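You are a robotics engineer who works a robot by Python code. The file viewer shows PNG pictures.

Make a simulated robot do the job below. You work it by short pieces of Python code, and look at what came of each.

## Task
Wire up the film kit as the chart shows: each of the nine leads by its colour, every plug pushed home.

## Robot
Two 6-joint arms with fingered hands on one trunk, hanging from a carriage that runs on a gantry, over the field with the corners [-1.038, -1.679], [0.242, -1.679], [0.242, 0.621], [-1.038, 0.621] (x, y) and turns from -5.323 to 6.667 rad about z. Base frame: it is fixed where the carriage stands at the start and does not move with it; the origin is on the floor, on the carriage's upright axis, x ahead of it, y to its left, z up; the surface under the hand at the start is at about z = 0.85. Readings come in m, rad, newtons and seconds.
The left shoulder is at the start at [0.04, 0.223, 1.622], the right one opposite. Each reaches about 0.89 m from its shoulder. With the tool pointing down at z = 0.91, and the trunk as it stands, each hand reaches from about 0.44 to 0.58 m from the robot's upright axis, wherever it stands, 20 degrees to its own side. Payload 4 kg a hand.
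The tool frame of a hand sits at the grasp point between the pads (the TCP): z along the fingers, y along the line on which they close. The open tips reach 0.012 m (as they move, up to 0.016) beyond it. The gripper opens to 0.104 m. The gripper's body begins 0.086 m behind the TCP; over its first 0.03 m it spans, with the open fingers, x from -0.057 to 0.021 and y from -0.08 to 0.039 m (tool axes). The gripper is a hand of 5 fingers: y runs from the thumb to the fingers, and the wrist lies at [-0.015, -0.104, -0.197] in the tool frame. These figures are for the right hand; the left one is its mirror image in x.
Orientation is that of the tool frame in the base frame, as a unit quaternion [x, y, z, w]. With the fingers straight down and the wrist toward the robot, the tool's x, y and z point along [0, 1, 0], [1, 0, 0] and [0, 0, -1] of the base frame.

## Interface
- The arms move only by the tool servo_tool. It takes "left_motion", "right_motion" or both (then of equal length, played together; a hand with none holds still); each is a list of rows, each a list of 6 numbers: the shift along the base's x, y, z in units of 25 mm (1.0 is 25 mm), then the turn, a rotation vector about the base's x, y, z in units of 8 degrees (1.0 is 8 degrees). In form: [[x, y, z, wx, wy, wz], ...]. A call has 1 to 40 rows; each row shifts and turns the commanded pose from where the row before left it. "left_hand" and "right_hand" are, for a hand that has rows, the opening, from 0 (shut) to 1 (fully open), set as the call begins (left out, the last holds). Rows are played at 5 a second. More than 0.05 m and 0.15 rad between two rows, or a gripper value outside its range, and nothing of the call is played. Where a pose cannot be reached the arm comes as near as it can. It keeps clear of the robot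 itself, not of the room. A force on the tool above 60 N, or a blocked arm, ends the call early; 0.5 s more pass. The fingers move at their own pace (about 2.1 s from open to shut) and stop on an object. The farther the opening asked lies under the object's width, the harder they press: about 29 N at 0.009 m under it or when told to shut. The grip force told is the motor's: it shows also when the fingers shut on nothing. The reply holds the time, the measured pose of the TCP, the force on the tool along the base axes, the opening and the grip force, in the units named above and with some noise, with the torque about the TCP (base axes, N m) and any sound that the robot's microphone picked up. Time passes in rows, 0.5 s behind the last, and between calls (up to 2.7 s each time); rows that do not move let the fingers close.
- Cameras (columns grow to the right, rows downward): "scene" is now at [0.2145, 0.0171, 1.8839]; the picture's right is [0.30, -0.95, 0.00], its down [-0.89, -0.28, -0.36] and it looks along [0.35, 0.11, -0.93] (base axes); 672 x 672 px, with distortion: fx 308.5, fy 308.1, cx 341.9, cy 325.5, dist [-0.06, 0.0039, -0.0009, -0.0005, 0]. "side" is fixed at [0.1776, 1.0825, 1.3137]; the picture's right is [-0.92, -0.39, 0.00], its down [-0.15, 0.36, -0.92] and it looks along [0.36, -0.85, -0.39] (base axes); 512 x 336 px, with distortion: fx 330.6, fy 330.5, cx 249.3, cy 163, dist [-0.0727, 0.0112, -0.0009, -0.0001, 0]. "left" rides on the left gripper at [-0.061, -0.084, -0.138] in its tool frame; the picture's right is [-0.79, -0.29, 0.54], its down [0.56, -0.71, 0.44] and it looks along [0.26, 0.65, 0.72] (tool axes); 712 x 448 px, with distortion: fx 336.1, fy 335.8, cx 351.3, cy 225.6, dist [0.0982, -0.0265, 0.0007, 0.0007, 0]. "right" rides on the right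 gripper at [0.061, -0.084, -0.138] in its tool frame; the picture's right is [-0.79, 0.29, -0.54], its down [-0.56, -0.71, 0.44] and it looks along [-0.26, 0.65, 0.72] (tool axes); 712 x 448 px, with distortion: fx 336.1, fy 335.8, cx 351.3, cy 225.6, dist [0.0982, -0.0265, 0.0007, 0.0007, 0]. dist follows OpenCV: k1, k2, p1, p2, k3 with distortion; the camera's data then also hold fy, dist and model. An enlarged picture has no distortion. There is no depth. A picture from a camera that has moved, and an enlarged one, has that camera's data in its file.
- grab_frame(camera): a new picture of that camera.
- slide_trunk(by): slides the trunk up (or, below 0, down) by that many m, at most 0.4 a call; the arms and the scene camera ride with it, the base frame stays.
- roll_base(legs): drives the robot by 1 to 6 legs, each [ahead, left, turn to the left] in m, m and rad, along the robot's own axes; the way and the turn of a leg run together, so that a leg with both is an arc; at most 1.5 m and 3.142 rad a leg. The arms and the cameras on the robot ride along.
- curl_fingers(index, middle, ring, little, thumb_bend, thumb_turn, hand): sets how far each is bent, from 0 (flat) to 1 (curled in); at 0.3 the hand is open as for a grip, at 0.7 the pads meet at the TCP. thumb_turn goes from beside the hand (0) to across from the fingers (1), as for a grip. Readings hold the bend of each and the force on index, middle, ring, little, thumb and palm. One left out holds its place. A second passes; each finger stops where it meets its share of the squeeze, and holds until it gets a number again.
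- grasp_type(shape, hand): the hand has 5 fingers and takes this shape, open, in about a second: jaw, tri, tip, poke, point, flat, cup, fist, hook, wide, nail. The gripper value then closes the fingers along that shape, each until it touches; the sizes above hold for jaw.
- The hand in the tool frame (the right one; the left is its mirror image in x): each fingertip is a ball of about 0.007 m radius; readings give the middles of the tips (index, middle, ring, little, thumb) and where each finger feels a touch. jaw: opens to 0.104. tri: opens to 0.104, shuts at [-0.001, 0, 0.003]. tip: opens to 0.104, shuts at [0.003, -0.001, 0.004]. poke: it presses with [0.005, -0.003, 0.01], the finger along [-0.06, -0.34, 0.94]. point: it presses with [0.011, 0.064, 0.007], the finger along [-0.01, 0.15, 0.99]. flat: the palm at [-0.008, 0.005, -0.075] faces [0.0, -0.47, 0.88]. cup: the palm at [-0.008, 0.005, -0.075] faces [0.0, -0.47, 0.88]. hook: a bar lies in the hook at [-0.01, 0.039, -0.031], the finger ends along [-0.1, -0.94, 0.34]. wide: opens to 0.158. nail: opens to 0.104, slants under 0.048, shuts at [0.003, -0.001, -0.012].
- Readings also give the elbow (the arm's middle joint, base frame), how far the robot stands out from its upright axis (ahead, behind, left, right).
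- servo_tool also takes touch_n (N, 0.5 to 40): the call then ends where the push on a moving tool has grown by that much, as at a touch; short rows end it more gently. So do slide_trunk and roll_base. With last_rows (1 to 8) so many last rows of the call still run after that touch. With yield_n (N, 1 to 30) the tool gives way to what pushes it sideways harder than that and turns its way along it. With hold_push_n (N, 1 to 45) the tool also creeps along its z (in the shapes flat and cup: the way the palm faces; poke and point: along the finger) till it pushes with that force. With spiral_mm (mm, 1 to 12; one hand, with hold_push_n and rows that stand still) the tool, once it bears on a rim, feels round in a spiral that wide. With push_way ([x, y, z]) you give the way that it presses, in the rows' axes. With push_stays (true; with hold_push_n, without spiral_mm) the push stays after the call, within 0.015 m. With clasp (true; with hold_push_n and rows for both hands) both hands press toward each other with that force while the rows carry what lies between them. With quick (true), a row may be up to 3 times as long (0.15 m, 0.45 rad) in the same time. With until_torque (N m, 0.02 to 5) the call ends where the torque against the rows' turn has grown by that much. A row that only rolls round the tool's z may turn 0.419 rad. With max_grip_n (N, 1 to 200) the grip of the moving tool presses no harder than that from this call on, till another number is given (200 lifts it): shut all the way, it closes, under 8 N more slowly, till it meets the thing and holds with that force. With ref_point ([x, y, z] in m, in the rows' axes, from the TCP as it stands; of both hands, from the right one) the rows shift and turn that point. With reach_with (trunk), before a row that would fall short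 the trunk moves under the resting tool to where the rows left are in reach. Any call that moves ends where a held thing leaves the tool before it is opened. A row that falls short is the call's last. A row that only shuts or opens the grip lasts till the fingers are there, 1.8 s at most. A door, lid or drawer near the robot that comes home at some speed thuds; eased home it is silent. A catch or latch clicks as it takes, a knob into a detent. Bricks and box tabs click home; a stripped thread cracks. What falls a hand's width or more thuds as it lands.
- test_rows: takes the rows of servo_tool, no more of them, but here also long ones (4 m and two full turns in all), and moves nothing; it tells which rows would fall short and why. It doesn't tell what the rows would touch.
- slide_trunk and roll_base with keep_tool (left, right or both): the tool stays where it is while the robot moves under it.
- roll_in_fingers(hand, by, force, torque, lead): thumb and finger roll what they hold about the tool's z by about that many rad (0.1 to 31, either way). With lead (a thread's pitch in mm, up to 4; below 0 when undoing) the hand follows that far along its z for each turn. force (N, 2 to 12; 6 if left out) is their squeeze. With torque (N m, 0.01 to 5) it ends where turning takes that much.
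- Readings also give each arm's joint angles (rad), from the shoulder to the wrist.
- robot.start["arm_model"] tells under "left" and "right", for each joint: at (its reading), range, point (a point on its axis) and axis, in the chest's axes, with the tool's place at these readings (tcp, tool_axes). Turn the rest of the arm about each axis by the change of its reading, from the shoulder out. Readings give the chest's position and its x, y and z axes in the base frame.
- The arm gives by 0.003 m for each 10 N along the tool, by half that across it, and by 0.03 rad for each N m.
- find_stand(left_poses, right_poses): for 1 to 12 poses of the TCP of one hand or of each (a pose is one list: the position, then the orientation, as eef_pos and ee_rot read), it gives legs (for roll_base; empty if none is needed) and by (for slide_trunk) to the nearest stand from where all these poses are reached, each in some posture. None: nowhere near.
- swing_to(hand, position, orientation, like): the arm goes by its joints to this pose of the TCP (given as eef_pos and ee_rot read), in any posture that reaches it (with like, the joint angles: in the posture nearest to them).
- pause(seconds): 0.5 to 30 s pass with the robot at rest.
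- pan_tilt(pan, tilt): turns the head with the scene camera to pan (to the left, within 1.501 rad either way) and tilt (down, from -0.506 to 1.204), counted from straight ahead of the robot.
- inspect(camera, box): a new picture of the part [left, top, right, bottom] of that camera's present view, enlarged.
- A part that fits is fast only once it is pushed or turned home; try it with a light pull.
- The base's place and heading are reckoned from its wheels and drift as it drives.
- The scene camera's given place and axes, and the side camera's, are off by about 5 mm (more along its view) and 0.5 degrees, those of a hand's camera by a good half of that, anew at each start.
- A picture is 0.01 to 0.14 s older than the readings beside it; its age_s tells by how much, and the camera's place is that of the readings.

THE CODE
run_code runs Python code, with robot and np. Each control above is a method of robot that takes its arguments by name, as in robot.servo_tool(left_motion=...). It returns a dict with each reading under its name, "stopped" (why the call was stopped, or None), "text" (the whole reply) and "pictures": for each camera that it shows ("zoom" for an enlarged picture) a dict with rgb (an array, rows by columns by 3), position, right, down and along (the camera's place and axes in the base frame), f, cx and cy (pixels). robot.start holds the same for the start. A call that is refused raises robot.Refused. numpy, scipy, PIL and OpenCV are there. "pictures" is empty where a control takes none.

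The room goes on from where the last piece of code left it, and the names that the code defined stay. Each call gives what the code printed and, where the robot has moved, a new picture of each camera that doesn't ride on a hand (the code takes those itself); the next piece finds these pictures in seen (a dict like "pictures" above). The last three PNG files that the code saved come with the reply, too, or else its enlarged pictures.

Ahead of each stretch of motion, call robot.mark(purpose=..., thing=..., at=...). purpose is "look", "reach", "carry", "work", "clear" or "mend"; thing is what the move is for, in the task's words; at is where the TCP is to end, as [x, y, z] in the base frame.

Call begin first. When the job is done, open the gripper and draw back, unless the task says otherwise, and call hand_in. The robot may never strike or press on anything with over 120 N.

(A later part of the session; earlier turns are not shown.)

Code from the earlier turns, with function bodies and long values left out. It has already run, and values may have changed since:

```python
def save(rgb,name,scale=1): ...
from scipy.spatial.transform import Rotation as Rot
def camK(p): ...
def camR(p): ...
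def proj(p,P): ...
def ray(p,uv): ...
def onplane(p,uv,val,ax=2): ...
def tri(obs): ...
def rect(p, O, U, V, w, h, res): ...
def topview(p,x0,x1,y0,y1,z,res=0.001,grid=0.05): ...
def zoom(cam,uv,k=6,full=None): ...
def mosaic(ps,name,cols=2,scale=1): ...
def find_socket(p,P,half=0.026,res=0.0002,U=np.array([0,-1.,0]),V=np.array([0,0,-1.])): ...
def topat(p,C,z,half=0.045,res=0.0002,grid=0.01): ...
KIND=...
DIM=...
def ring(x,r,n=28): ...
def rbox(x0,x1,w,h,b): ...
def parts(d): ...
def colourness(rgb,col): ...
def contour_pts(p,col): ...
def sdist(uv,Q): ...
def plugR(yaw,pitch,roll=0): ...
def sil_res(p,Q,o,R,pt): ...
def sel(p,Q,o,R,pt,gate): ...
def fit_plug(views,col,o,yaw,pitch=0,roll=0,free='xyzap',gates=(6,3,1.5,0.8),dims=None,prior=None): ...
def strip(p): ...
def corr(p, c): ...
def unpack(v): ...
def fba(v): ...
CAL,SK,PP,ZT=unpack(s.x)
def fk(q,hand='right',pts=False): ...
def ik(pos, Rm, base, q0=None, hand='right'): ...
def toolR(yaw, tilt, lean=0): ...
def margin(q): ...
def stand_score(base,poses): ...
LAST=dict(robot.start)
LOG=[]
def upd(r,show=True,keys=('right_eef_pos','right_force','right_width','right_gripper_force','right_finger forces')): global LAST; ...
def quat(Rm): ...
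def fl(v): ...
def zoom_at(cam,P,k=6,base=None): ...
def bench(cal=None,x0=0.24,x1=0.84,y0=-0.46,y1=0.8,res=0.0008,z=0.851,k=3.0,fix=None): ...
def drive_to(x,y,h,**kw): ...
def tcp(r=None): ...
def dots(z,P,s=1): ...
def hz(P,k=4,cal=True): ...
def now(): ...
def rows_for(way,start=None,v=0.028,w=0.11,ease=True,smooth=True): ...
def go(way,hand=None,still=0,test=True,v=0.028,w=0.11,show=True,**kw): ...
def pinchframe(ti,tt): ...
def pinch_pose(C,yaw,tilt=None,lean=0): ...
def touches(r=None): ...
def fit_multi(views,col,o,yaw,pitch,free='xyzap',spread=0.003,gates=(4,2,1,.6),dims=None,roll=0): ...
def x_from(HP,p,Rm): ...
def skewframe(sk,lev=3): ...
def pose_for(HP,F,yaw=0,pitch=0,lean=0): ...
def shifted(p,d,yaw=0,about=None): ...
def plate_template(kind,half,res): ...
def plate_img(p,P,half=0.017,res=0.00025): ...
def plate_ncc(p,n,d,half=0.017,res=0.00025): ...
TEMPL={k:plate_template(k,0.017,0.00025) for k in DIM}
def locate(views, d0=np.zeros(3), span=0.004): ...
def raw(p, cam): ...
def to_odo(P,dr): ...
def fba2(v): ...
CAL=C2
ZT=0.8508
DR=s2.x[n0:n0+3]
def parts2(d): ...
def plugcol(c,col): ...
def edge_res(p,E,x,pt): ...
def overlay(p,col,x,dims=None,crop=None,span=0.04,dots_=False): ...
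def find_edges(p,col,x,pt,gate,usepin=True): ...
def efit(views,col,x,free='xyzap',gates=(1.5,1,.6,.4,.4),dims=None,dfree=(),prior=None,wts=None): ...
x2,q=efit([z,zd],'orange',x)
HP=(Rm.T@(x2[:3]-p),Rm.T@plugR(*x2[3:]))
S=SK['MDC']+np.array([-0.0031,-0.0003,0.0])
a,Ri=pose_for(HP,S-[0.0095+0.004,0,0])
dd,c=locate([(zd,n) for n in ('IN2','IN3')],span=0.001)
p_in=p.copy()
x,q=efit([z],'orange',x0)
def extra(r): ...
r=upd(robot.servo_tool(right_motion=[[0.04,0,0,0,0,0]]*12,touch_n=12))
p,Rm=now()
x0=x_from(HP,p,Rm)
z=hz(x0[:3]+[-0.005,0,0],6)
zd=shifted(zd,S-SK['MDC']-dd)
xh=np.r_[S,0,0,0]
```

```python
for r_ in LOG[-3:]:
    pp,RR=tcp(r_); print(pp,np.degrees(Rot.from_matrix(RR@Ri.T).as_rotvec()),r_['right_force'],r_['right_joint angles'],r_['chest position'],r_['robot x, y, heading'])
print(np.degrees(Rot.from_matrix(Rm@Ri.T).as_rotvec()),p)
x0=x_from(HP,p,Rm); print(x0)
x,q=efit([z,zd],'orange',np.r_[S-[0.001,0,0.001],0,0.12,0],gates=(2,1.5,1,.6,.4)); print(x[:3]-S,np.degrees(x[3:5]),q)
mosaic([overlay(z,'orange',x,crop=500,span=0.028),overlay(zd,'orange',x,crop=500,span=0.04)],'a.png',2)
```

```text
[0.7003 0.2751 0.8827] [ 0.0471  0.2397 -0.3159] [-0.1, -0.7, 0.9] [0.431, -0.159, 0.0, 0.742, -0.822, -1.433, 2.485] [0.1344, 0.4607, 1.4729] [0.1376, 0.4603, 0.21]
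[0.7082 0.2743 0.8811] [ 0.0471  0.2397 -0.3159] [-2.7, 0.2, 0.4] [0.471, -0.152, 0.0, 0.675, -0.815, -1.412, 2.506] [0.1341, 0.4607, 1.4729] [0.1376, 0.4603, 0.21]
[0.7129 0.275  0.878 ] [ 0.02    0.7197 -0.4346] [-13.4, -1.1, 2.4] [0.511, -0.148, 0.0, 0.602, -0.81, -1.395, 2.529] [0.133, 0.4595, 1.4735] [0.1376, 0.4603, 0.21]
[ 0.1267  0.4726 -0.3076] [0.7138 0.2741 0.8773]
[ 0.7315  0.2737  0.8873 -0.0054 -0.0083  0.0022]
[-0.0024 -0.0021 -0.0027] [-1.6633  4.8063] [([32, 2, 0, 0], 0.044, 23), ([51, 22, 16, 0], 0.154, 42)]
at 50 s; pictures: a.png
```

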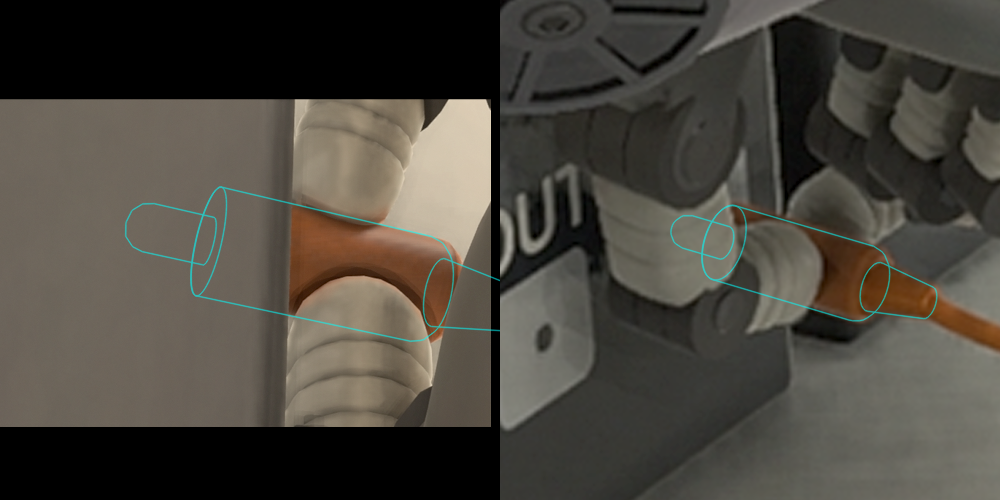

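```python
r=upd(robot.servo_tool(right_motion=[[0.01,0,0.037,0,0,0]]*4+[[0,0,0,0,0,0]]*2))
print(extra(r),r['right_torque'],r['right_fingertips'],touches())
p,Rm=now(); x0=x_from(HP,p,Rm); z=hz(x0[:3]+[-0.015,0,0],6); print(p-p_in)
zd=corr(zoom_at('side',p,6),CAL['side']); dd,c=locate([(zd,n) for n in ('IN3','OUT')],dd,span=0.001); print(dd,c); zd=shifted(zd,S-SK['MDC']-dd)
x,q=efit([z,zd],'orange',np.r_[S-[0.001,0,0.001],0,0.0,0],gates=(2,1.5,1,.6,.4)); print(x[:3]-S,np.degrees(x[3:5]),q)
mosaic([overlay(z,'orange',xh,crop=600,span=0.028),overlay(zd,'orange',xh,crop=600,span=0.04)],'a.png',2)
```

```text
t 51.0 stop None eef_pos=[0.7171, 0.2752, 0.8818] force=[-8.9, -0.5, -3.0] width=0.0044 gripper_force=14.1 finger forces=[13.7, 0.0, 0.1, 0.0, 13.9, 0.0]
['heard: snap'] [-0.02, -0.03, 0.08] [[0.0073, 0.008, -0.0123], [-0.0101, -0.0018, -0.0588], [-0.0269, -0.0037, -0.0651], [-0.043, -0.0074, -0.0707], [-0.0006, -0.0124, -0.0128]] [array([ 0.0037,  0.0049, -0.0087]), array([ 0.0023, -0.0065, -0.0077])]
[ 0.0159  0.0014 -0.0001]
[ 0.0046 -0.0056 -0.0035] [0.979, 0.793]
[ 0.0002  0.0022 -0.0002] [ 2.8789 -1.4757] [([46, 0, 0, 0], 0.077, 31), ([43, 22, 9, 0], 0.194, 27)]
at 51 s; pictures: scene, side, a.png
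```

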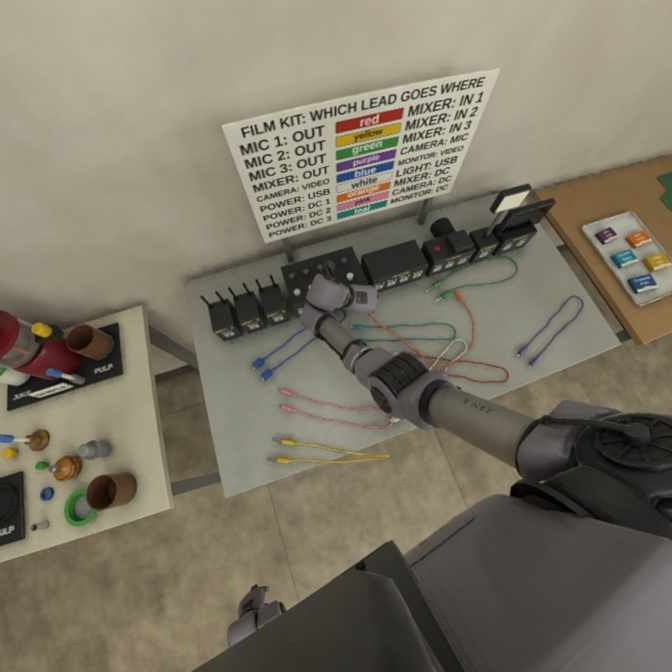

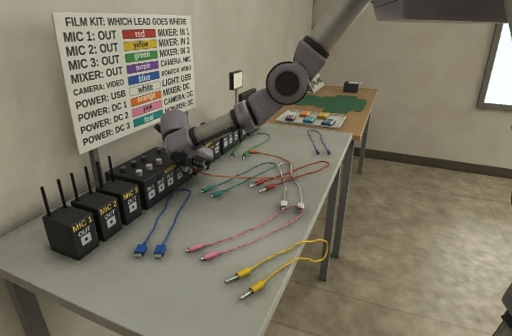

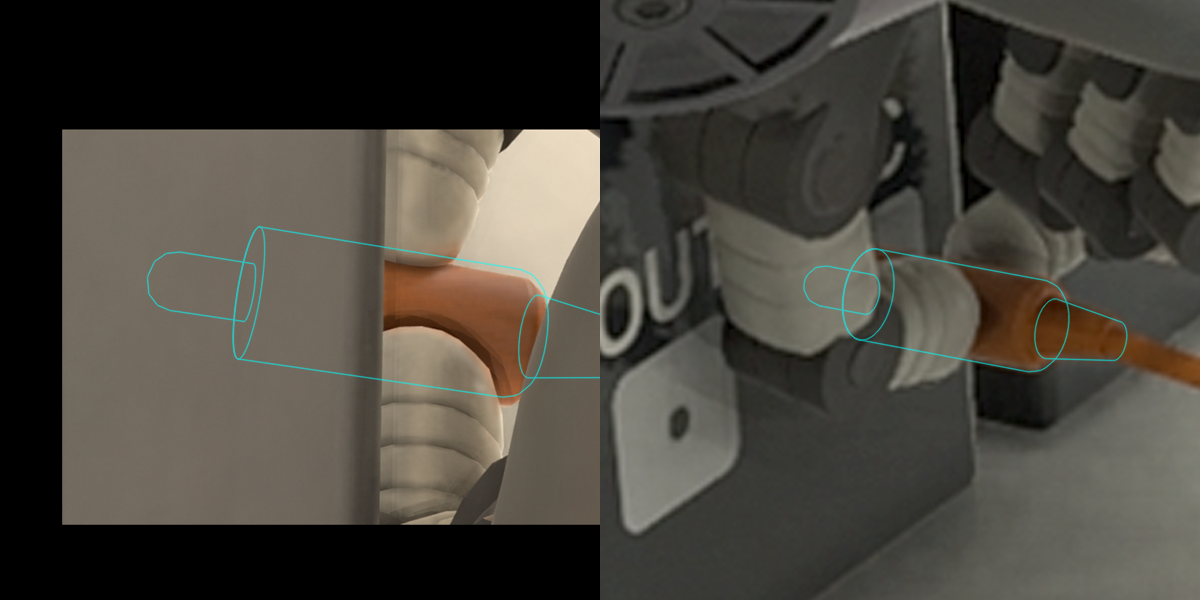

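```python
robot.mark(purpose='work',thing='light pull on the orange plug in MIXER DC',at=fl(p-[0.002,0,0]))
r=upd(robot.servo_tool(right_motion=[[-0.085,-0.005,-0.048,0,0,0]]*3+[[0,0,0,0,0,0]]*2))
print(extra(r),r.get('right_mean force'),now()[0]-p_in)
```

```text
t 52.1 stop None eef_pos=[0.7148, 0.2754, 0.8809] force=[0.1, 1.4, -0.4] width=0.0044 gripper_force=13.9 finger forces=[12.8, 0.0, 0.0, 0.0, 14.6, 0.0]
[] [-1.01, 0.86, -0.38] [ 0.0153 -0.0006 -0.0008]
at 52 s; pictures: scene, side
```

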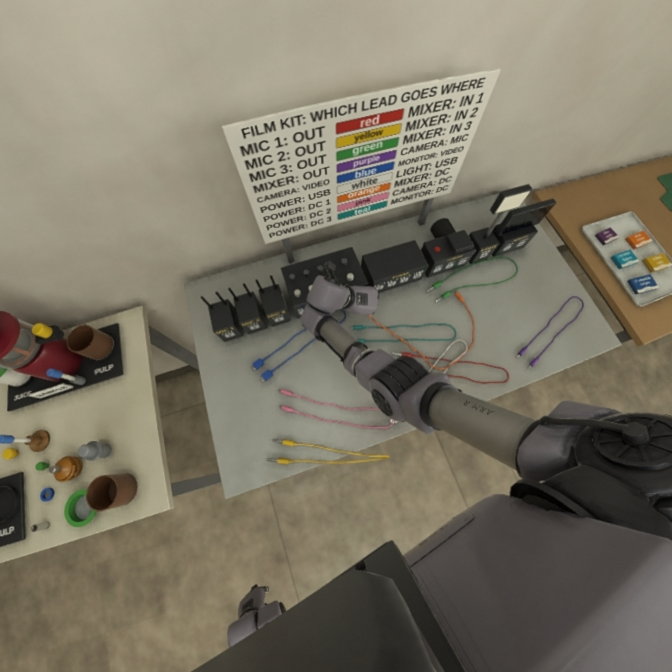

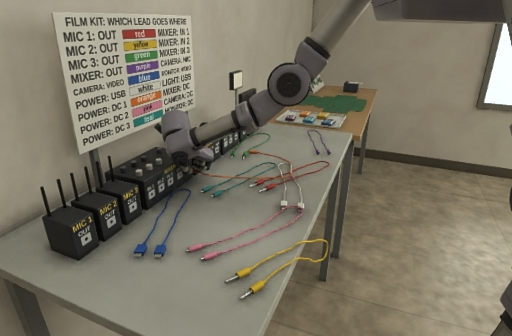

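```python
r=upd(robot.servo_tool(right_motion=[[-0.04,0,-0.012,0,0,0]]*2+[[0,0,0,0,0,0]]*3))
print(extra(r),r.get('right_mean force'),now()[0]-p_in)
if r['right_mean force'][0]>1.2:
    robot.mark(purpose='clear',thing='orange plug in MIXER DC',at=fl(p+[-0.03,0,0.05]))
    r=upd(robot.servo_tool(right_motion=[[0,0,0,0,0,0]]*2,right_hand=0.235))
    p,Rm=now(); r=go([(p+[-0.004,0,0.018],None),(p+[-0.05,-0.02,0.05],None)],v=0.015); print(extra(r))
    z=hz(S+[-0.01,0,0],5); x,q=efit([z],'orange',np.r_[S,0,0,0],gates=(2,1.5,1,.6,.4)); print(x[:3]-S,np.degrees(x[3:5]),q)
    V=[(hz(SK[n],5),n) for n in ('OUT','DC1','DC2')]; print(locate(V,S-SK['MDC'],0.001),S-SK['MDC'])
    zd=corr(zoom_at('side',S,6),CAL['side']); x2,q=efit([zd],'orange',np.r_[SK['MDC'],0,0,0],free='xzp'); print(x2[:3]-SK['MDC'],np.degrees(x2[3:5]),q)
    mosaic([overlay(z,'orange',x,crop=500,span=0.035),overlay(zd,'orange',x2,crop=500,span=0.04)],'a.png',2)
    bench(x0=0.3,x1=0.8,y0=-0.3,y1=0.5,fix=lambda q:shifted(corr(q,CAL['scene']),-np.r_[DR[:2],0])).save('top.png')
```

```text
t 53.2 stop None eef_pos=[0.715, 0.2758, 0.8815] force=[2.5, 1.5, -2.2] width=0.0045 gripper_force=13.8 finger forces=[12.7, 0.0, 0.0, 0.0, 15.0, 0.0]
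[] [3.71, 0.95, -1.31] [ 0.0144 -0.0002  0.0001]
t 55.3 stop None eef_pos=[0.7138, 0.2749, 0.8817] force=[-0.5, 1.0, -0.9] width=0.0253 gripper_force=0.0 finger forces=[0.1, 0.1, 0.0, 0.1, 0.0, 0.0]
t 57.3 stop None eef_pos=[0.6645, 0.2535, 0.9314] force=[-0.6, 0.1, -0.5] width=0.0252 gripper_force=0.1 finger forces=[0.0, 0.1, 0.1, 0.0, 0.0, 0.0]
[]
[-0.0005 -0.0002  0.0006] [-1.6254  0.1412] [([220, 54, 36, 0], 0.048, 248)]
(array([-0.0027, -0.0014, -0.0004]), [0.154, 0.854, 0.814]) [-0.0031 -0.0003  0.    ]
[0.     0.     0.0001] [0.     3.2982] [([116, 22, 18, 0], 0.101, 82)]
at 57 s; pictures: scene, side, a.png, top.png
```

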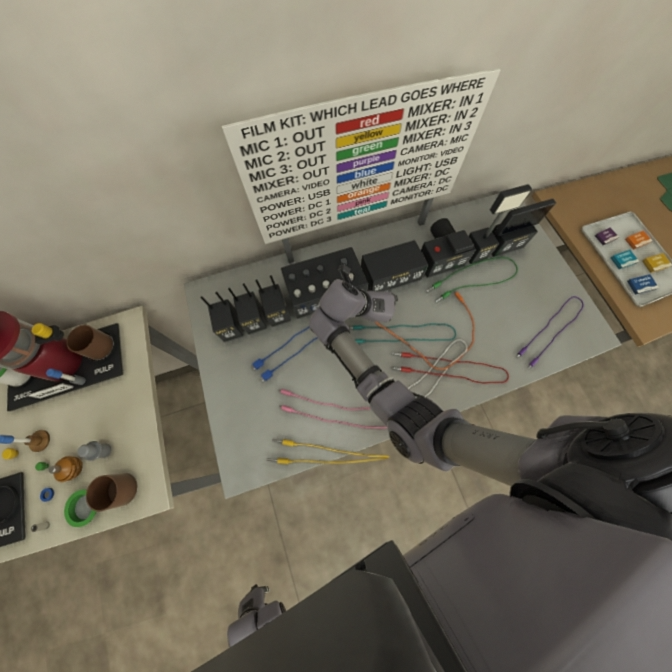

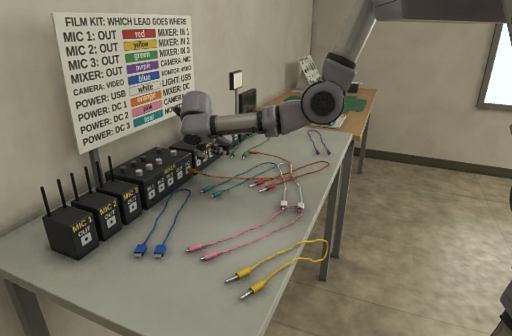

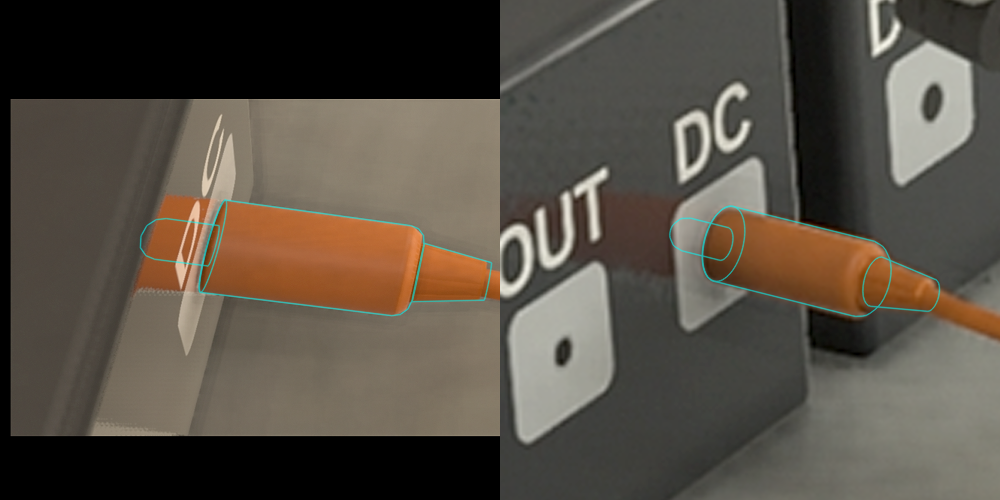

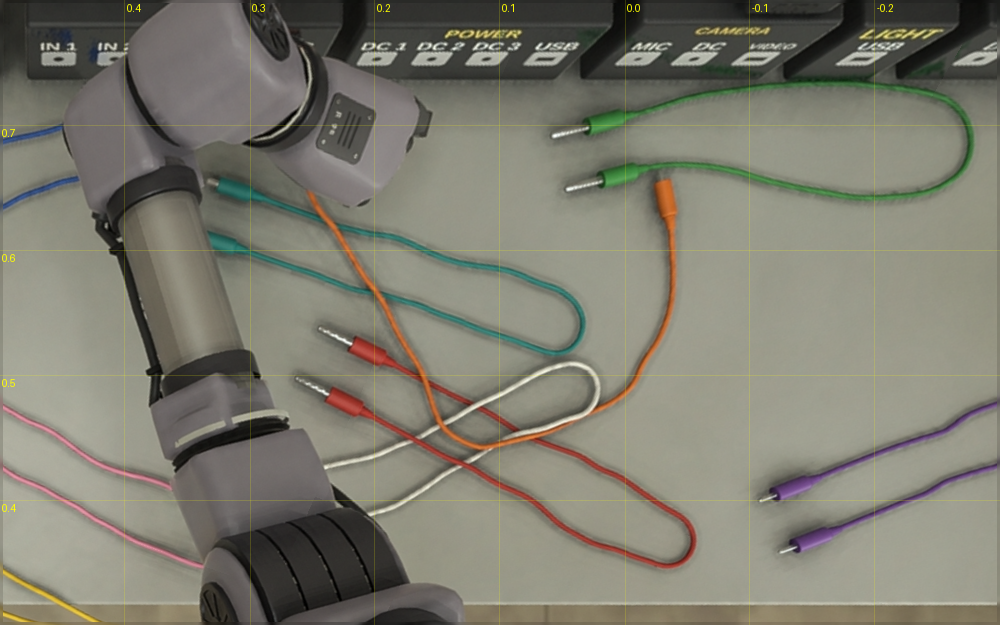

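```python
DW=np.r_[DR[:2],0.]   # world -> odometry shift at this stand
def scene_plug(col,F,yaw,k=6):
    # F: rough front centre (odometry frame); returns the fit in the odometry frame
    F=np.array([F[0],F[1],ZT+DIM[KIND[col]].get('r',DIM[KIND[col]].get('h'))]); u=plugR(np.radians(yaw),0)[:,0]
    z=corr(zoom_at('scene',F-0.01*u,k),CAL['scene'])
    x=np.r_[F,np.radians(yaw),0,0]
    if col!='white': x,q=fit_multi([z],col,F,np.radians(yaw),0,free='xya',gates=(8,4,2,1),spread=0.005)
    x,q=efit([z],col,x,free='xya',gates=(2.5,1.5,1,.8))
    return x,q,z
def base_now(): b=LAST['robot x, y, heading']; return (b[0],b[1],b[2],LAST['chest position'][2])
def show_ik(ps):
    q=LAST['right_joint angles']
    for pp,RR in ps:
        q,e=ik(pp,RR,base_now(),q); print(q.round(2),round(e,3))
x,q,z=scene_plug('orange',(0.653,-0.031),7); print(x,np.degrees(x[3]),q)
BACK=0.019
def grasp_pose(x,up=0,back=None,dyaw=0,lean=0):
    u=plugR(x[3],0)[:,0]; C=x[:3]-(back or BACK)*u; C[2]=ZT+0.0083+up
    return pinch_pose(C,np.degrees(x[3])+dyaw,None,lean)
a,Rg=grasp_pose(x,0.028); show_ik([(a,Rg)])
robot.mark(purpose='reach',thing='orange lead, second plug',at=fl(grasp_pose(x)[0]))
r=go([(a+[0,0.04,0.03],Rg),(a,Rg)],hand=0.205,v=0.03)
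z=hz(x[:3]-0.005*plugR(x[3],0)[:,0],3); x,q=efit([z],'orange',x,free='xya',gates=(3,2,1,.6,.4)); print(x,np.degrees(x[3]),q)
mosaic([overlay(z,'orange',x),robot.grab_frame(camera='right')['pictures']['right']],'a.png',2)
```

```text
[ 0.6501 -0.0258  0.857   0.1965  0.      0.    ] 11.261435384945004 [([120, 30, 29, 0], 0.166, 70)]
[-0.07  0.43  0.    1.23 -0.3  -1.07  2.14] 0.0
t 60.2 stop None eef_pos=[0.6311, -0.0256, 0.8728] force=[-0.5, -0.7, -0.5] width=0.0209 gripper_force=0.0 finger forces=[0.0, 0.0, 0.0, 0.1, 0.1, 0.0]
[ 0.6484 -0.0277  0.857   0.2001  0.      0.    ] 11.463442452244474 [([158, 40, 69, 20], 0.044, 271)]
at 60 s; pictures: scene, side, a.png
```

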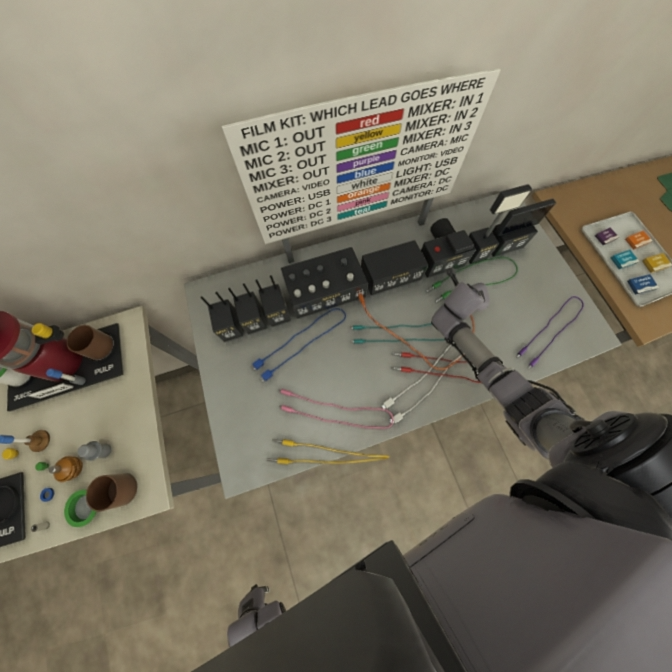

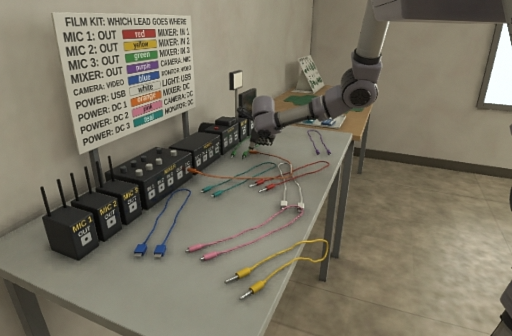

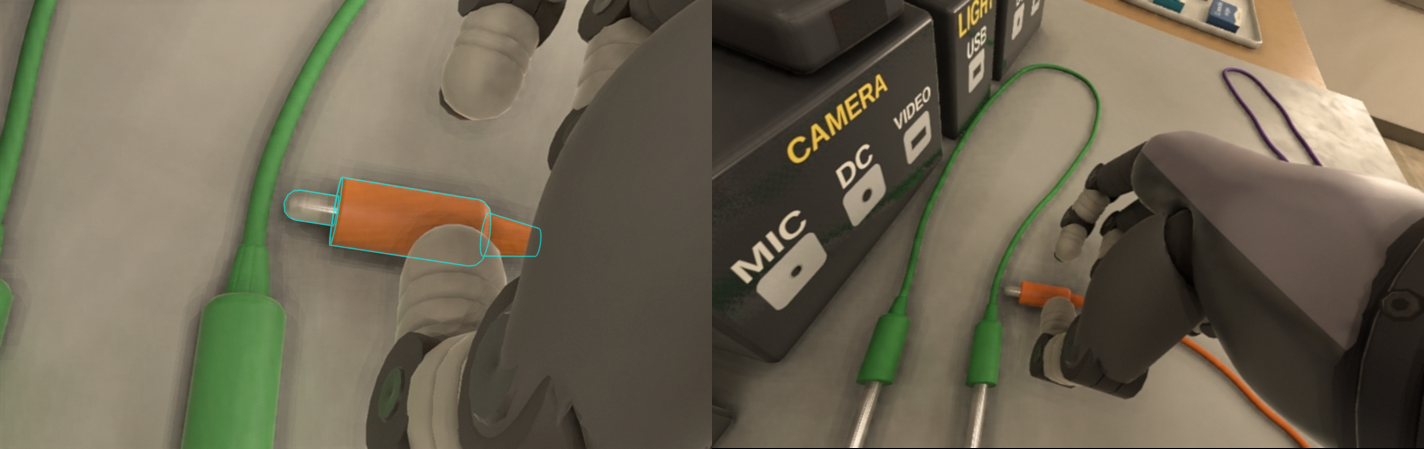

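```python
P0=np.array([0.0029,-0.0002,-0.0102])
def pick(col,x,back=None,dyaw=0,lean=0,grip=8):
    a,Rg=grasp_pose(x,0.004,back,dyaw,lean)
    rows=rows_for([(a,Rg)],v=0.007,ease=False)+[[0,0,-0.06,0,0,0]]*7
    r=upd(robot.servo_tool(right_motion=rows,touch_n=2.5),False)
    p,Rm=now(); P=p+np.array(LAST['right_fingertips'])@Rm.T; print('down: tips above bench',(P[[0,4],2]-ZT)*1000,r['right_finger forces'],bool(r['stopped']))
    if (P[[0,4],2]-ZT).max()>0.0112: raise RuntimeError('stopped high')
    r=upd(robot.servo_tool(right_motion=[[0,0,0,0,0,0]]*5,right_hand=0.0,max_grip_n=grip,hold_push_n=3,push_way=[0,0,-1]))
    p,Rm=now(); z=hz(x[:3]-0.005*plugR(x[3],0)[:,0],5); y,q=efit([z],col,x,free='xya',gates=(3,2,1,.6,.4))
    HP=(Rm.T@(y[:3]-p),Rm.T@plugR(*y[3:])); print('gripped',HP[0],HP[1][:,0],q,touches())
    return HP,z,y
def inhand(col,HP,k=5,sg=0.5,free='xyzap',gates=(2.5,1.5,1,.6,.4,.4),P0_=None):
    p,Rm=now(); x0=x_from(HP,p,Rm); d=DIM[KIND[col]]; z=hz(x0[:3]+plugR(*x0[3:])[:,0]*(d['pl']-0.024)/2,k if d['pl']<0.02 else min(k,4.5))
    Pw=p+Rm@(P0 if P0_ is None else P0_); v=Pw-z['position']; v/=np.linalg.norm(v)
    def prior(y):
        u=plugR(*y[3:])[:,0]; e=y[:3]-Pw; e-=u*(e@u); return np.array([e@v*1000/sg])
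    x,q=efit([z],col,x0,free=free,gates=gates,prior=prior)
    u=plugR(*x[3:])[:,0]; e=x[:3]-Pw; back=e@u
    print('in hand: yaw,pitch,roll',np.degrees(x[3:]).round(1),q,'back',round(back*1000,1),'off',(Rm.T@(e-u*back)*1000).round(1))
    return (Rm.T@(x[:3]-p),Rm.T@plugR(*x[3:])),z,x
def sockets_here(names,d0,k=4):
    V=[(hz(SK[n]+d0,k),n) for n in names]; d,c=locate(V,d0,0.002); print('sockets at',(d*1000).round(1),c)
    return d,[plate_img(p_,SK[n]+d) for p_,n in V]
LIFT=[[0,0,.15,0,0,0],[0,0,.3,0,0,0]]
def carry(way,grip=14,v=0.028,w=0.1,lift=True):
    p,Rm=now(); rows=(LIFT if lift else [])+rows_for(way,start=(p+[0,0,0.01125*lift],Rm),v=v,w=w)
    t=robot.test_rows(right_motion=rows[:40])['text']
    if not t.startswith('every row is in reach'): print('TEST',t); raise RuntimeError('rows fall short')
    r=upd(robot.servo_tool(right_motion=rows[:40],right_hand=0.0,max_grip_n=grip))
    if len(rows)>40 and not r['stopped']: r=upd(robot.servo_tool(right_motion=rows[40:]))
    return r
HP,zg,y=pick('orange',x)
dS=np.array([-0.0029,-0.0003,0.]); S=SK['DC1']+dS
robot.mark(purpose='carry',thing='orange lead, second plug, to POWER DC 1',at=fl(pose_for(HP,S)[0]))
carry([pose_for(HP,y[:3]+[0,0.015,0.04],np.degrees(y[3])),pose_for(HP,[0.655,0.10,0.905],10),pose_for(HP,S-[0.0095+0.06,0.0,-0.004])])
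HP,z,x=inhand('orange',HP); dS,T=sockets_here(('DC1','DC2','DC3'),dS)
mosaic([overlay(z,'orange',x,crop=448,span=0.028),robot.grab_frame(camera='right')['pictures']['right']['rgb'][:,100:548],np.vstack(T)],'a.png',3)
```

```text
down: tips above bench [8.1788 7.1695] [0.0, 0.0, 0.0, 0.0, 1.8, 0.0] True
t 65.3 stop None eef_pos=[0.6341, -0.0354, 0.8446] force=[-0.9, 0.4, 4.0] width=0.0082 gripper_force=7.9 finger forces=[6.7, 0.1, 0.0, 0.0, 8.3, 0.1]
gripped [ 0.0186 -0.0085 -0.0062] [ 0.8501 -0.412   0.328 ] [([37, 1, 23, 20], 0.128, 37)] [array([ 0.0048,  0.0042, -0.0118]), array([-0.0001, -0.0077, -0.0115])]
t 68.6 stop None eef_pos=[0.6431, 0.2083, 0.8799] force=[0.6, -0.3, -0.1] width=0.0054 gripper_force=6.4 finger forces=[6.6, 0.1, 0.1, 0.0, 6.3, 0.0]
in hand: yaw,pitch,roll [-7.2  1.6  0.1] [([147, 12, 68, 40], 0.051, 247)] back 17.6 off [0.1 0.6 0.3]
sockets at [-2.6 -2.1 -1.4] [0.947, 0.948, 0.934]
at 69 s; pictures: scene, side, a.png
```

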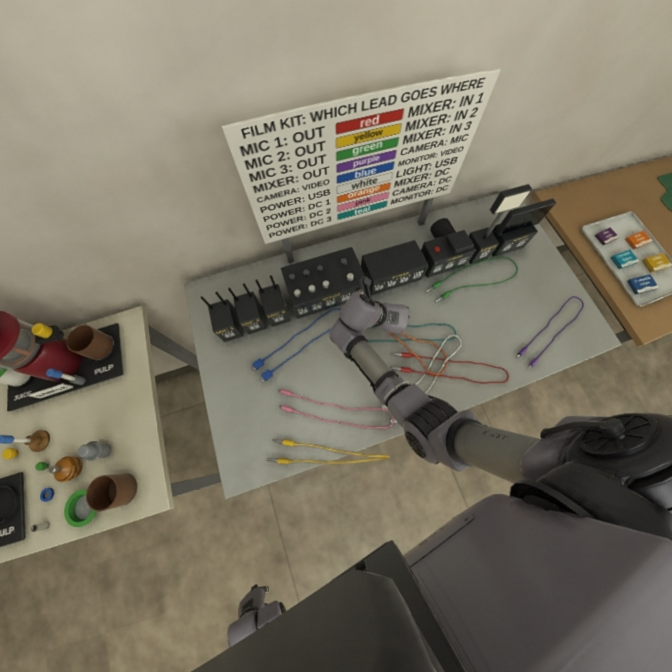

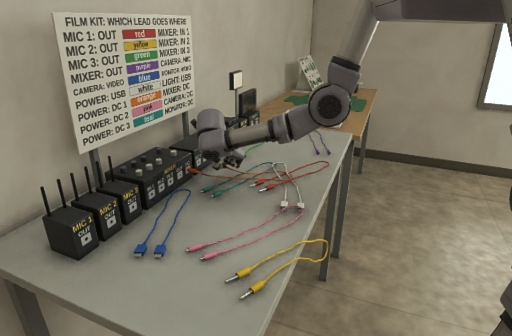

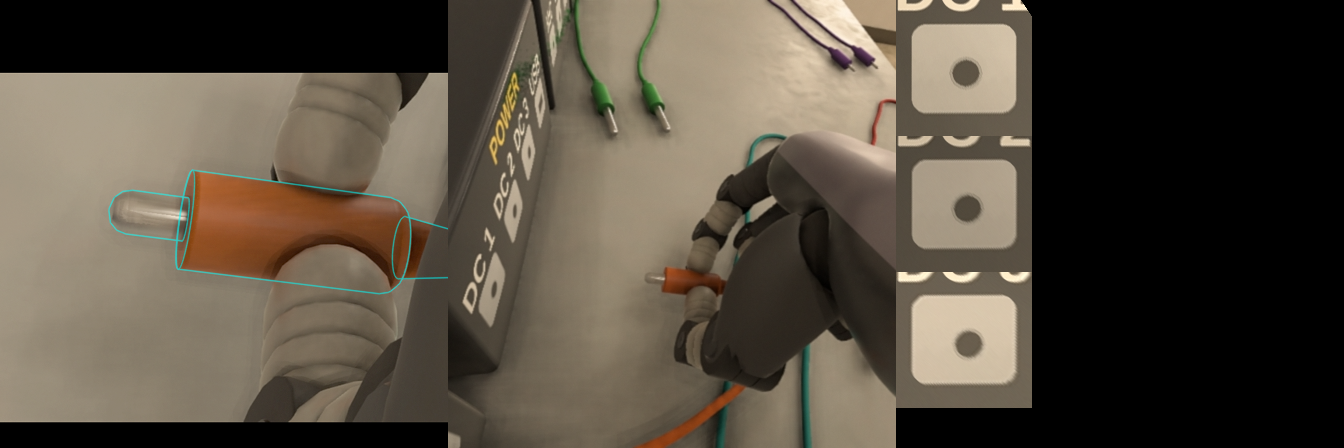

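```python
for k in TEMPL:
    T_,w_=TEMPL[k]; a_=(np.arange(T_.shape[0])*0.25-17); U_,V_=np.meshgrid(a_,a_)
    TEMPL[k]=(T_,w_&~((np.abs(U_)<10.3)&(np.abs(V_)<6.5)))
def sockets_here(names,d0,k=4,span=0.002):
    V=[(hz(SK[n]+d0,k),n) for n in names]; d,c=locate(V,d0,span)
    v=np.mean([SK[n] for n in names],0)+d-V[0][0]['position']; v/=np.linalg.norm(v)
    v0_=SK[names[0]]+d-V[0][0]['position']; v0_/=np.linalg.norm(v0_)
    d2=d+v0_*0.5*(0.0003-d[2])/v0_[2]; print('sockets at',(d*1000).round(1),c,'->',(d2*1000).round(1))
    return d2,[plate_img(p_,SK[n]+d) for p_,n in V]
dS,T=sockets_here(('DC1','DC2','DC3'),dS)
print(sockets_here(('DC1','DC2'),dS)[0])
```

```text
sockets at [-2.5 -2.2 -1.6] [0.976, 0.984, 0.98] -> [-2.8 -1.7 -0.6]
sockets at [-2.5 -2.2 -1.7] [0.978, 0.983] -> [-2.8 -1.7 -0.7]
[-0.0028 -0.0017 -0.0007]
at 69 s; pictures: 391_zoom.png, 393_zoom.png, 395_zoom.png
```

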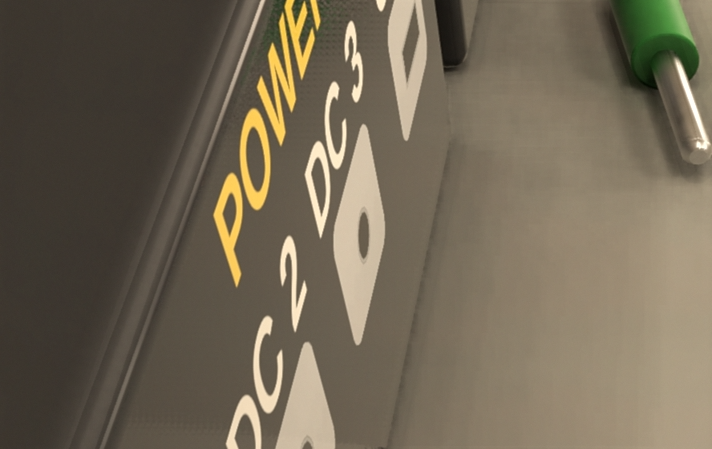

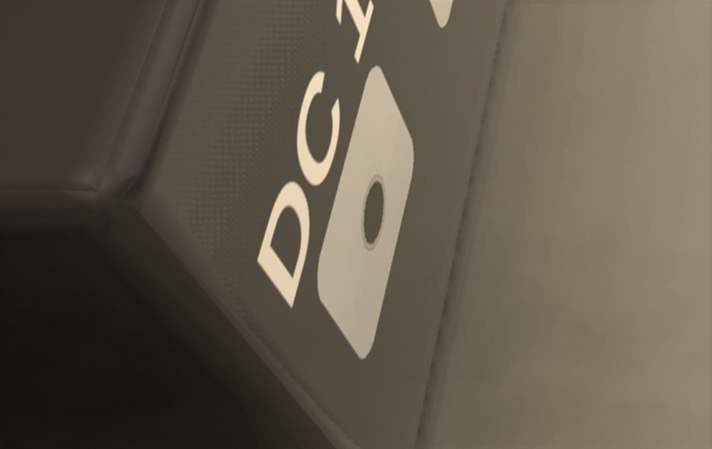

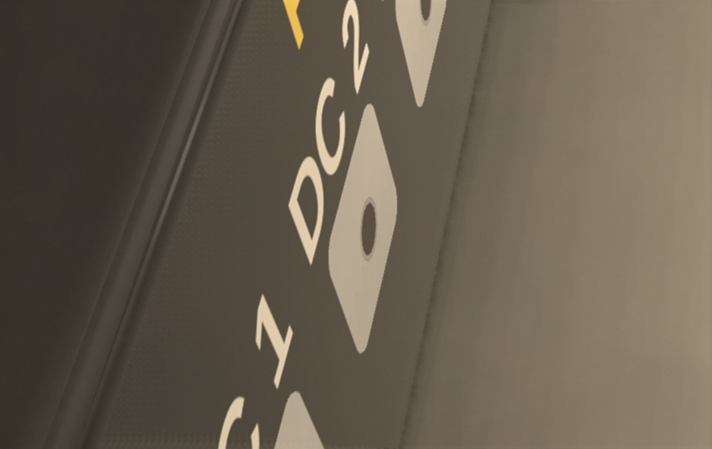

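```python
def mm_rows(d,n): return [[float(d[0])/25/n,float(d[1])/25/n,float(d[2])/25/n,0,0,0] for _ in range(n)]
def front(HP): p,Rm=now(); return p+Rm@HP[0]
def line_up(col,HP,S,lean=0,gap=0.005,v=0.014):
    pl=DIM[KIND[col]]['pl']; a,Ri=pose_for(HP,S-[pl+gap,0,0],lean=lean); b,_=pose_for(HP,S-[pl+gap+0.008,0,0],lean=lean)
    r=go([(b,Ri),(a,Ri)],v=v,w=0.06,show=False); assert not r['stopped'],r['stopped']
    return a,Ri
def slide_in(col,HP,S,corr_=None,tn=3.5):
    pl=DIM[KIND[col]]['pl']; F=front(HP); need=(S[0]-F[0])*1000+3; c=np.zeros(2) if corr_ is None else np.array(corr_)
    rows=mm_rows([2,c[0],c[1]],2); n1=int(min(need-2,9)/1.1); rows+=mm_rows([n1*1.1,0,0],n1); rest=need-2-n1*1.1
    if rest>0: st=1.1 if pl<0.02 else 2.0; n2=int(np.ceil(rest/st)); rows+=mm_rows([rest,0,0],n2)
    r=upd(robot.servo_tool(right_motion=rows,touch_n=tn),False); F=front(HP)
    print('slid: front-S',((F-S)*1000).round(1),'force',r['right_force'],'grip',r['right_gripper_force'],bool(r['stopped']),extra(r))
    return r,F
def press(HP,S,F,fmax=10,tn=15):
    left=max((S[0]-F[0])*1000,0); f0=-LAST['right_force'][0]; df=max(fmax-f0,2)
    d=np.array([left+0.65*df,0,0.30*df]); n=int(np.ceil(d[0]/1.3))
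    r=upd(robot.servo_tool(right_motion=mm_rows(d,n),touch_n=tn),False); F=front(HP)
    print('pressed: front-S',((F-S)*1000).round(1),'force',r['right_force'],'grip',r['right_gripper_force'],bool(r['stopped']),extra(r))
    return r,F
S=SK['DC1']+dS
a,Ri=line_up('orange',HP,S)
HP,z,x=inhand('orange',HP); tip=x[:3]+0.0095*plugR(*x[3:])[:,0]; print('tip-S',(tip-S)*1000, now()[0]-a)
robot.mark(purpose='work',thing='push the orange plug home in POWER DC 1',at=fl(pose_for(HP,S)[0]))
r,F=slide_in('orange',HP,S,-0.6*(tip-S)[1:]*1000)
if S[0]-F[0]<0.0075: r,F=press(HP,S,F)
zd=corr(zoom_at('side',S,6),CAL['side']); z=hz(S-[.015,0,0],6)
mosaic([overlay(z,'orange',np.r_[S,0,0,0],crop=400,span=0.035),overlay(zd,'orange',np.r_[SK['DC1'],0,0,0],crop=400,span=0.04)],'a.png',2)
```

```text
in hand: yaw,pitch,roll [-2.7  0.6 -0. ] [([129, 12, 69, 40], 0.057, 229)] back 18.2 off [0.  0.5 0.4]
tip-S [-2.7074 -2.1174  1.4978] [ 0.0017 -0.001   0.0013]
slid: front-S [-6.2  1.6 -0.3] force [-1.1, -1.1, 0.7] grip 14.0 True []
pressed: front-S [ 2.8  1.8 -0.1] force [-7.7, -1.3, -0.4] grip 14.3 False ['heard: snap']
at 75 s; pictures: scene, side, a.png
```

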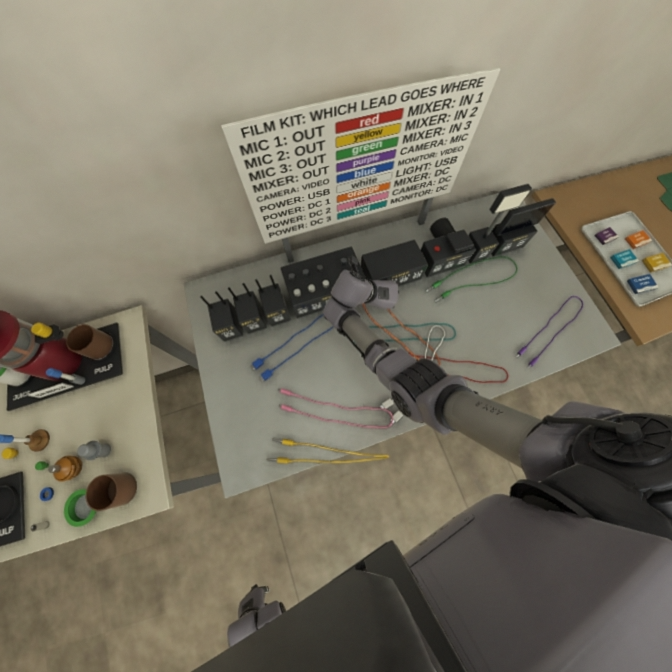

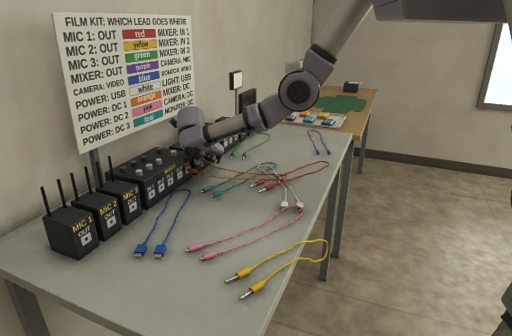

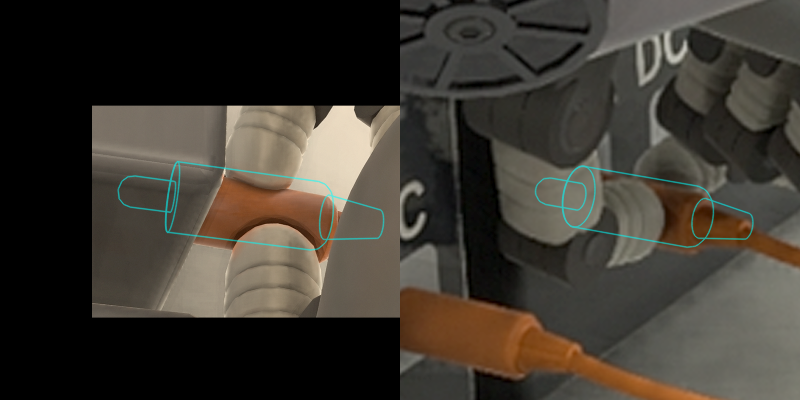

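```python
def pull_check(name,target=3.0):
    f=np.array(LAST['right_force']); df=target-f[0]; p,_=now()
    robot.mark(purpose='work',thing='light pull on '+name,at=fl(p-[0.002,0,0]))
    d=np.array([-0.70*df+0.3*f[2],0.25*f[1],-0.33*df+0.28*f[2]])
    r=upd(robot.servo_tool(right_motion=mm_rows(d,4)+[[0,0,0,0,0,0]]*3),False)
    print('pull',r.get('right_mean force'),r['right_force'],'moved',((now()[0]-p)*1000).round(1),extra(r)); return r['right_mean force'][0]
def release(name,opening=0.225,way=None):
    p,Rm=now(); robot.mark(purpose='clear',thing=name,at=fl(p+[-0.04,0,0.05]))
    r=upd(robot.servo_tool(right_motion=[[0,0,0,0,0,0]],right_hand=opening),False)
    p,Rm=now(); r=go([(p+w,None) for w in (way or [[-0.005,0,0.02],[-0.05,0,0.055]])],v=0.016); print(extra(r)); return r
def check_home(col,n,d,names=None):
    S=SK[n]+d; z=hz(S+[-0.012,0,0],5); x,q=efit([z],col,np.r_[S,0,0,0],gates=(2.5,1.5,1,.6,.4)); print('home: front-S',((x[:3]-S)*1000).round(1),np.degrees(x[3:5]).round(1),q)
    zd=corr(zoom_at('side',SK[n],6),CAL['side'])
    return [overlay(z,col,x,crop=400,span=0.035),overlay(zd,col,np.r_[SK[n],0,0,0],crop=400,span=0.04)]
if pull_check('the orange plug in POWER DC 1')>1.2:
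    release('orange plug in POWER DC 1')
    T=check_home('orange','DC1',dS); print(sockets_here(('DC2','DC3'),dS)[0]); mosaic(T,'a.png',2)
    bench(x0=0.28,x1=0.8,y0=-0.4,y1=0.72,res=0.001,fix=lambda q:shifted(corr(q,CAL['scene']),-DW)).save('top.png')
```

```text
pull [0.62, 0.01, -0.12] [-0.2, 0.9, 1.3] moved [-2.8 -0.6  0.9] []
at 77 s; pictures: scene, side
```

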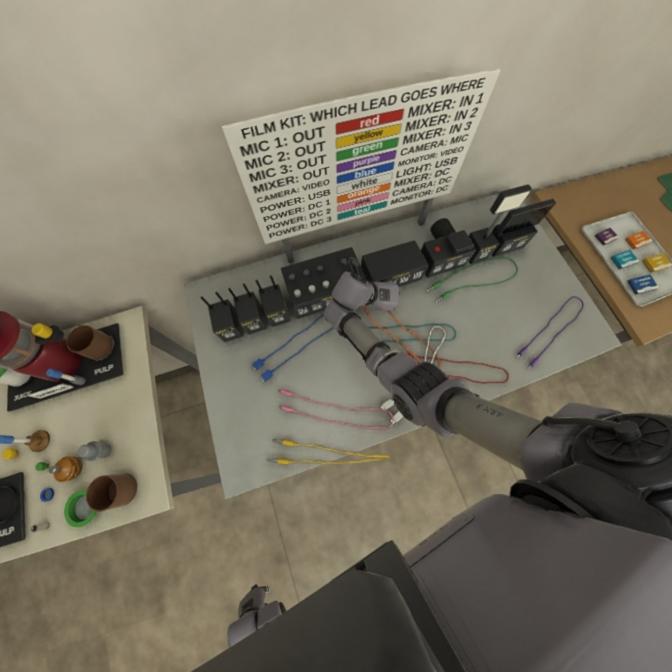

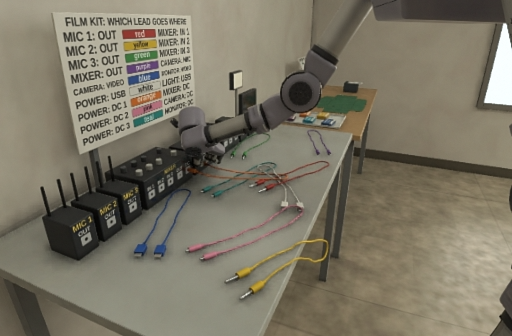

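```python
def pull_check(name,target=3.0):
    p,_=now(); robot.mark(purpose='work',thing='light pull on '+name,at=fl(p-[0.002,0,0]))
    for it in range(2):
        f=np.array(LAST.get('right_mean force') or LAST['right_force']); df=target-f[0]
        d=np.array([-0.87*df+0.3*f[2],0.25*f[1],-0.33*df+0.28*f[2]])
        r=upd(robot.servo_tool(right_motion=mm_rows(d,4 if df>5 else 2)+[[0,0,0,0,0,0]]*3),False)
        print('pull',r.get('right_mean force'),r['right_force'],'moved',((now()[0]-p)*1000).round(1),extra(r))
        if r['right_mean force'][0]>1.5: break
    return r['right_mean force'][0]
if pull_check('the orange plug in POWER DC 1')>1.2:
    release('orange plug in POWER DC 1')
    T=check_home('orange','DC1',dS); print(sockets_here(('DC2','DC3'),dS)[0]); mosaic(T,'a.png',2)
    bench(x0=0.28,x1=0.8,y0=-0.4,y1=0.72,res=0.001,fix=lambda q:shifted(corr(q,CAL['scene']),-DW)).save('top.png')
```

```text
pull [4.52, 0.36, 0.76] [4.3, 1.5, 0.6] moved [-1.2  0.7 -1.5] []
t 82.6 stop None eef_pos=[0.6611, 0.212, 0.9339] force=[-0.2, 0.1, -0.5] width=0.0241 gripper_force=0.1 finger forces=[0.1, 0.0, 0.0, 0.0, 0.0, 0.1]
[]
home: front-S [ 0.8 -0.6  1.1] [-1.4  6.3] [([172, 37, 31, 0], 0.039, 176)]
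sockets at [-2.4 -3.8 -0.9] [0.965, 0.96] -> [-2.5 -3.4 -0.3]
[-0.0025 -0.0034 -0.0003]
at 83 s; pictures: scene, side, a.png, top.png
```

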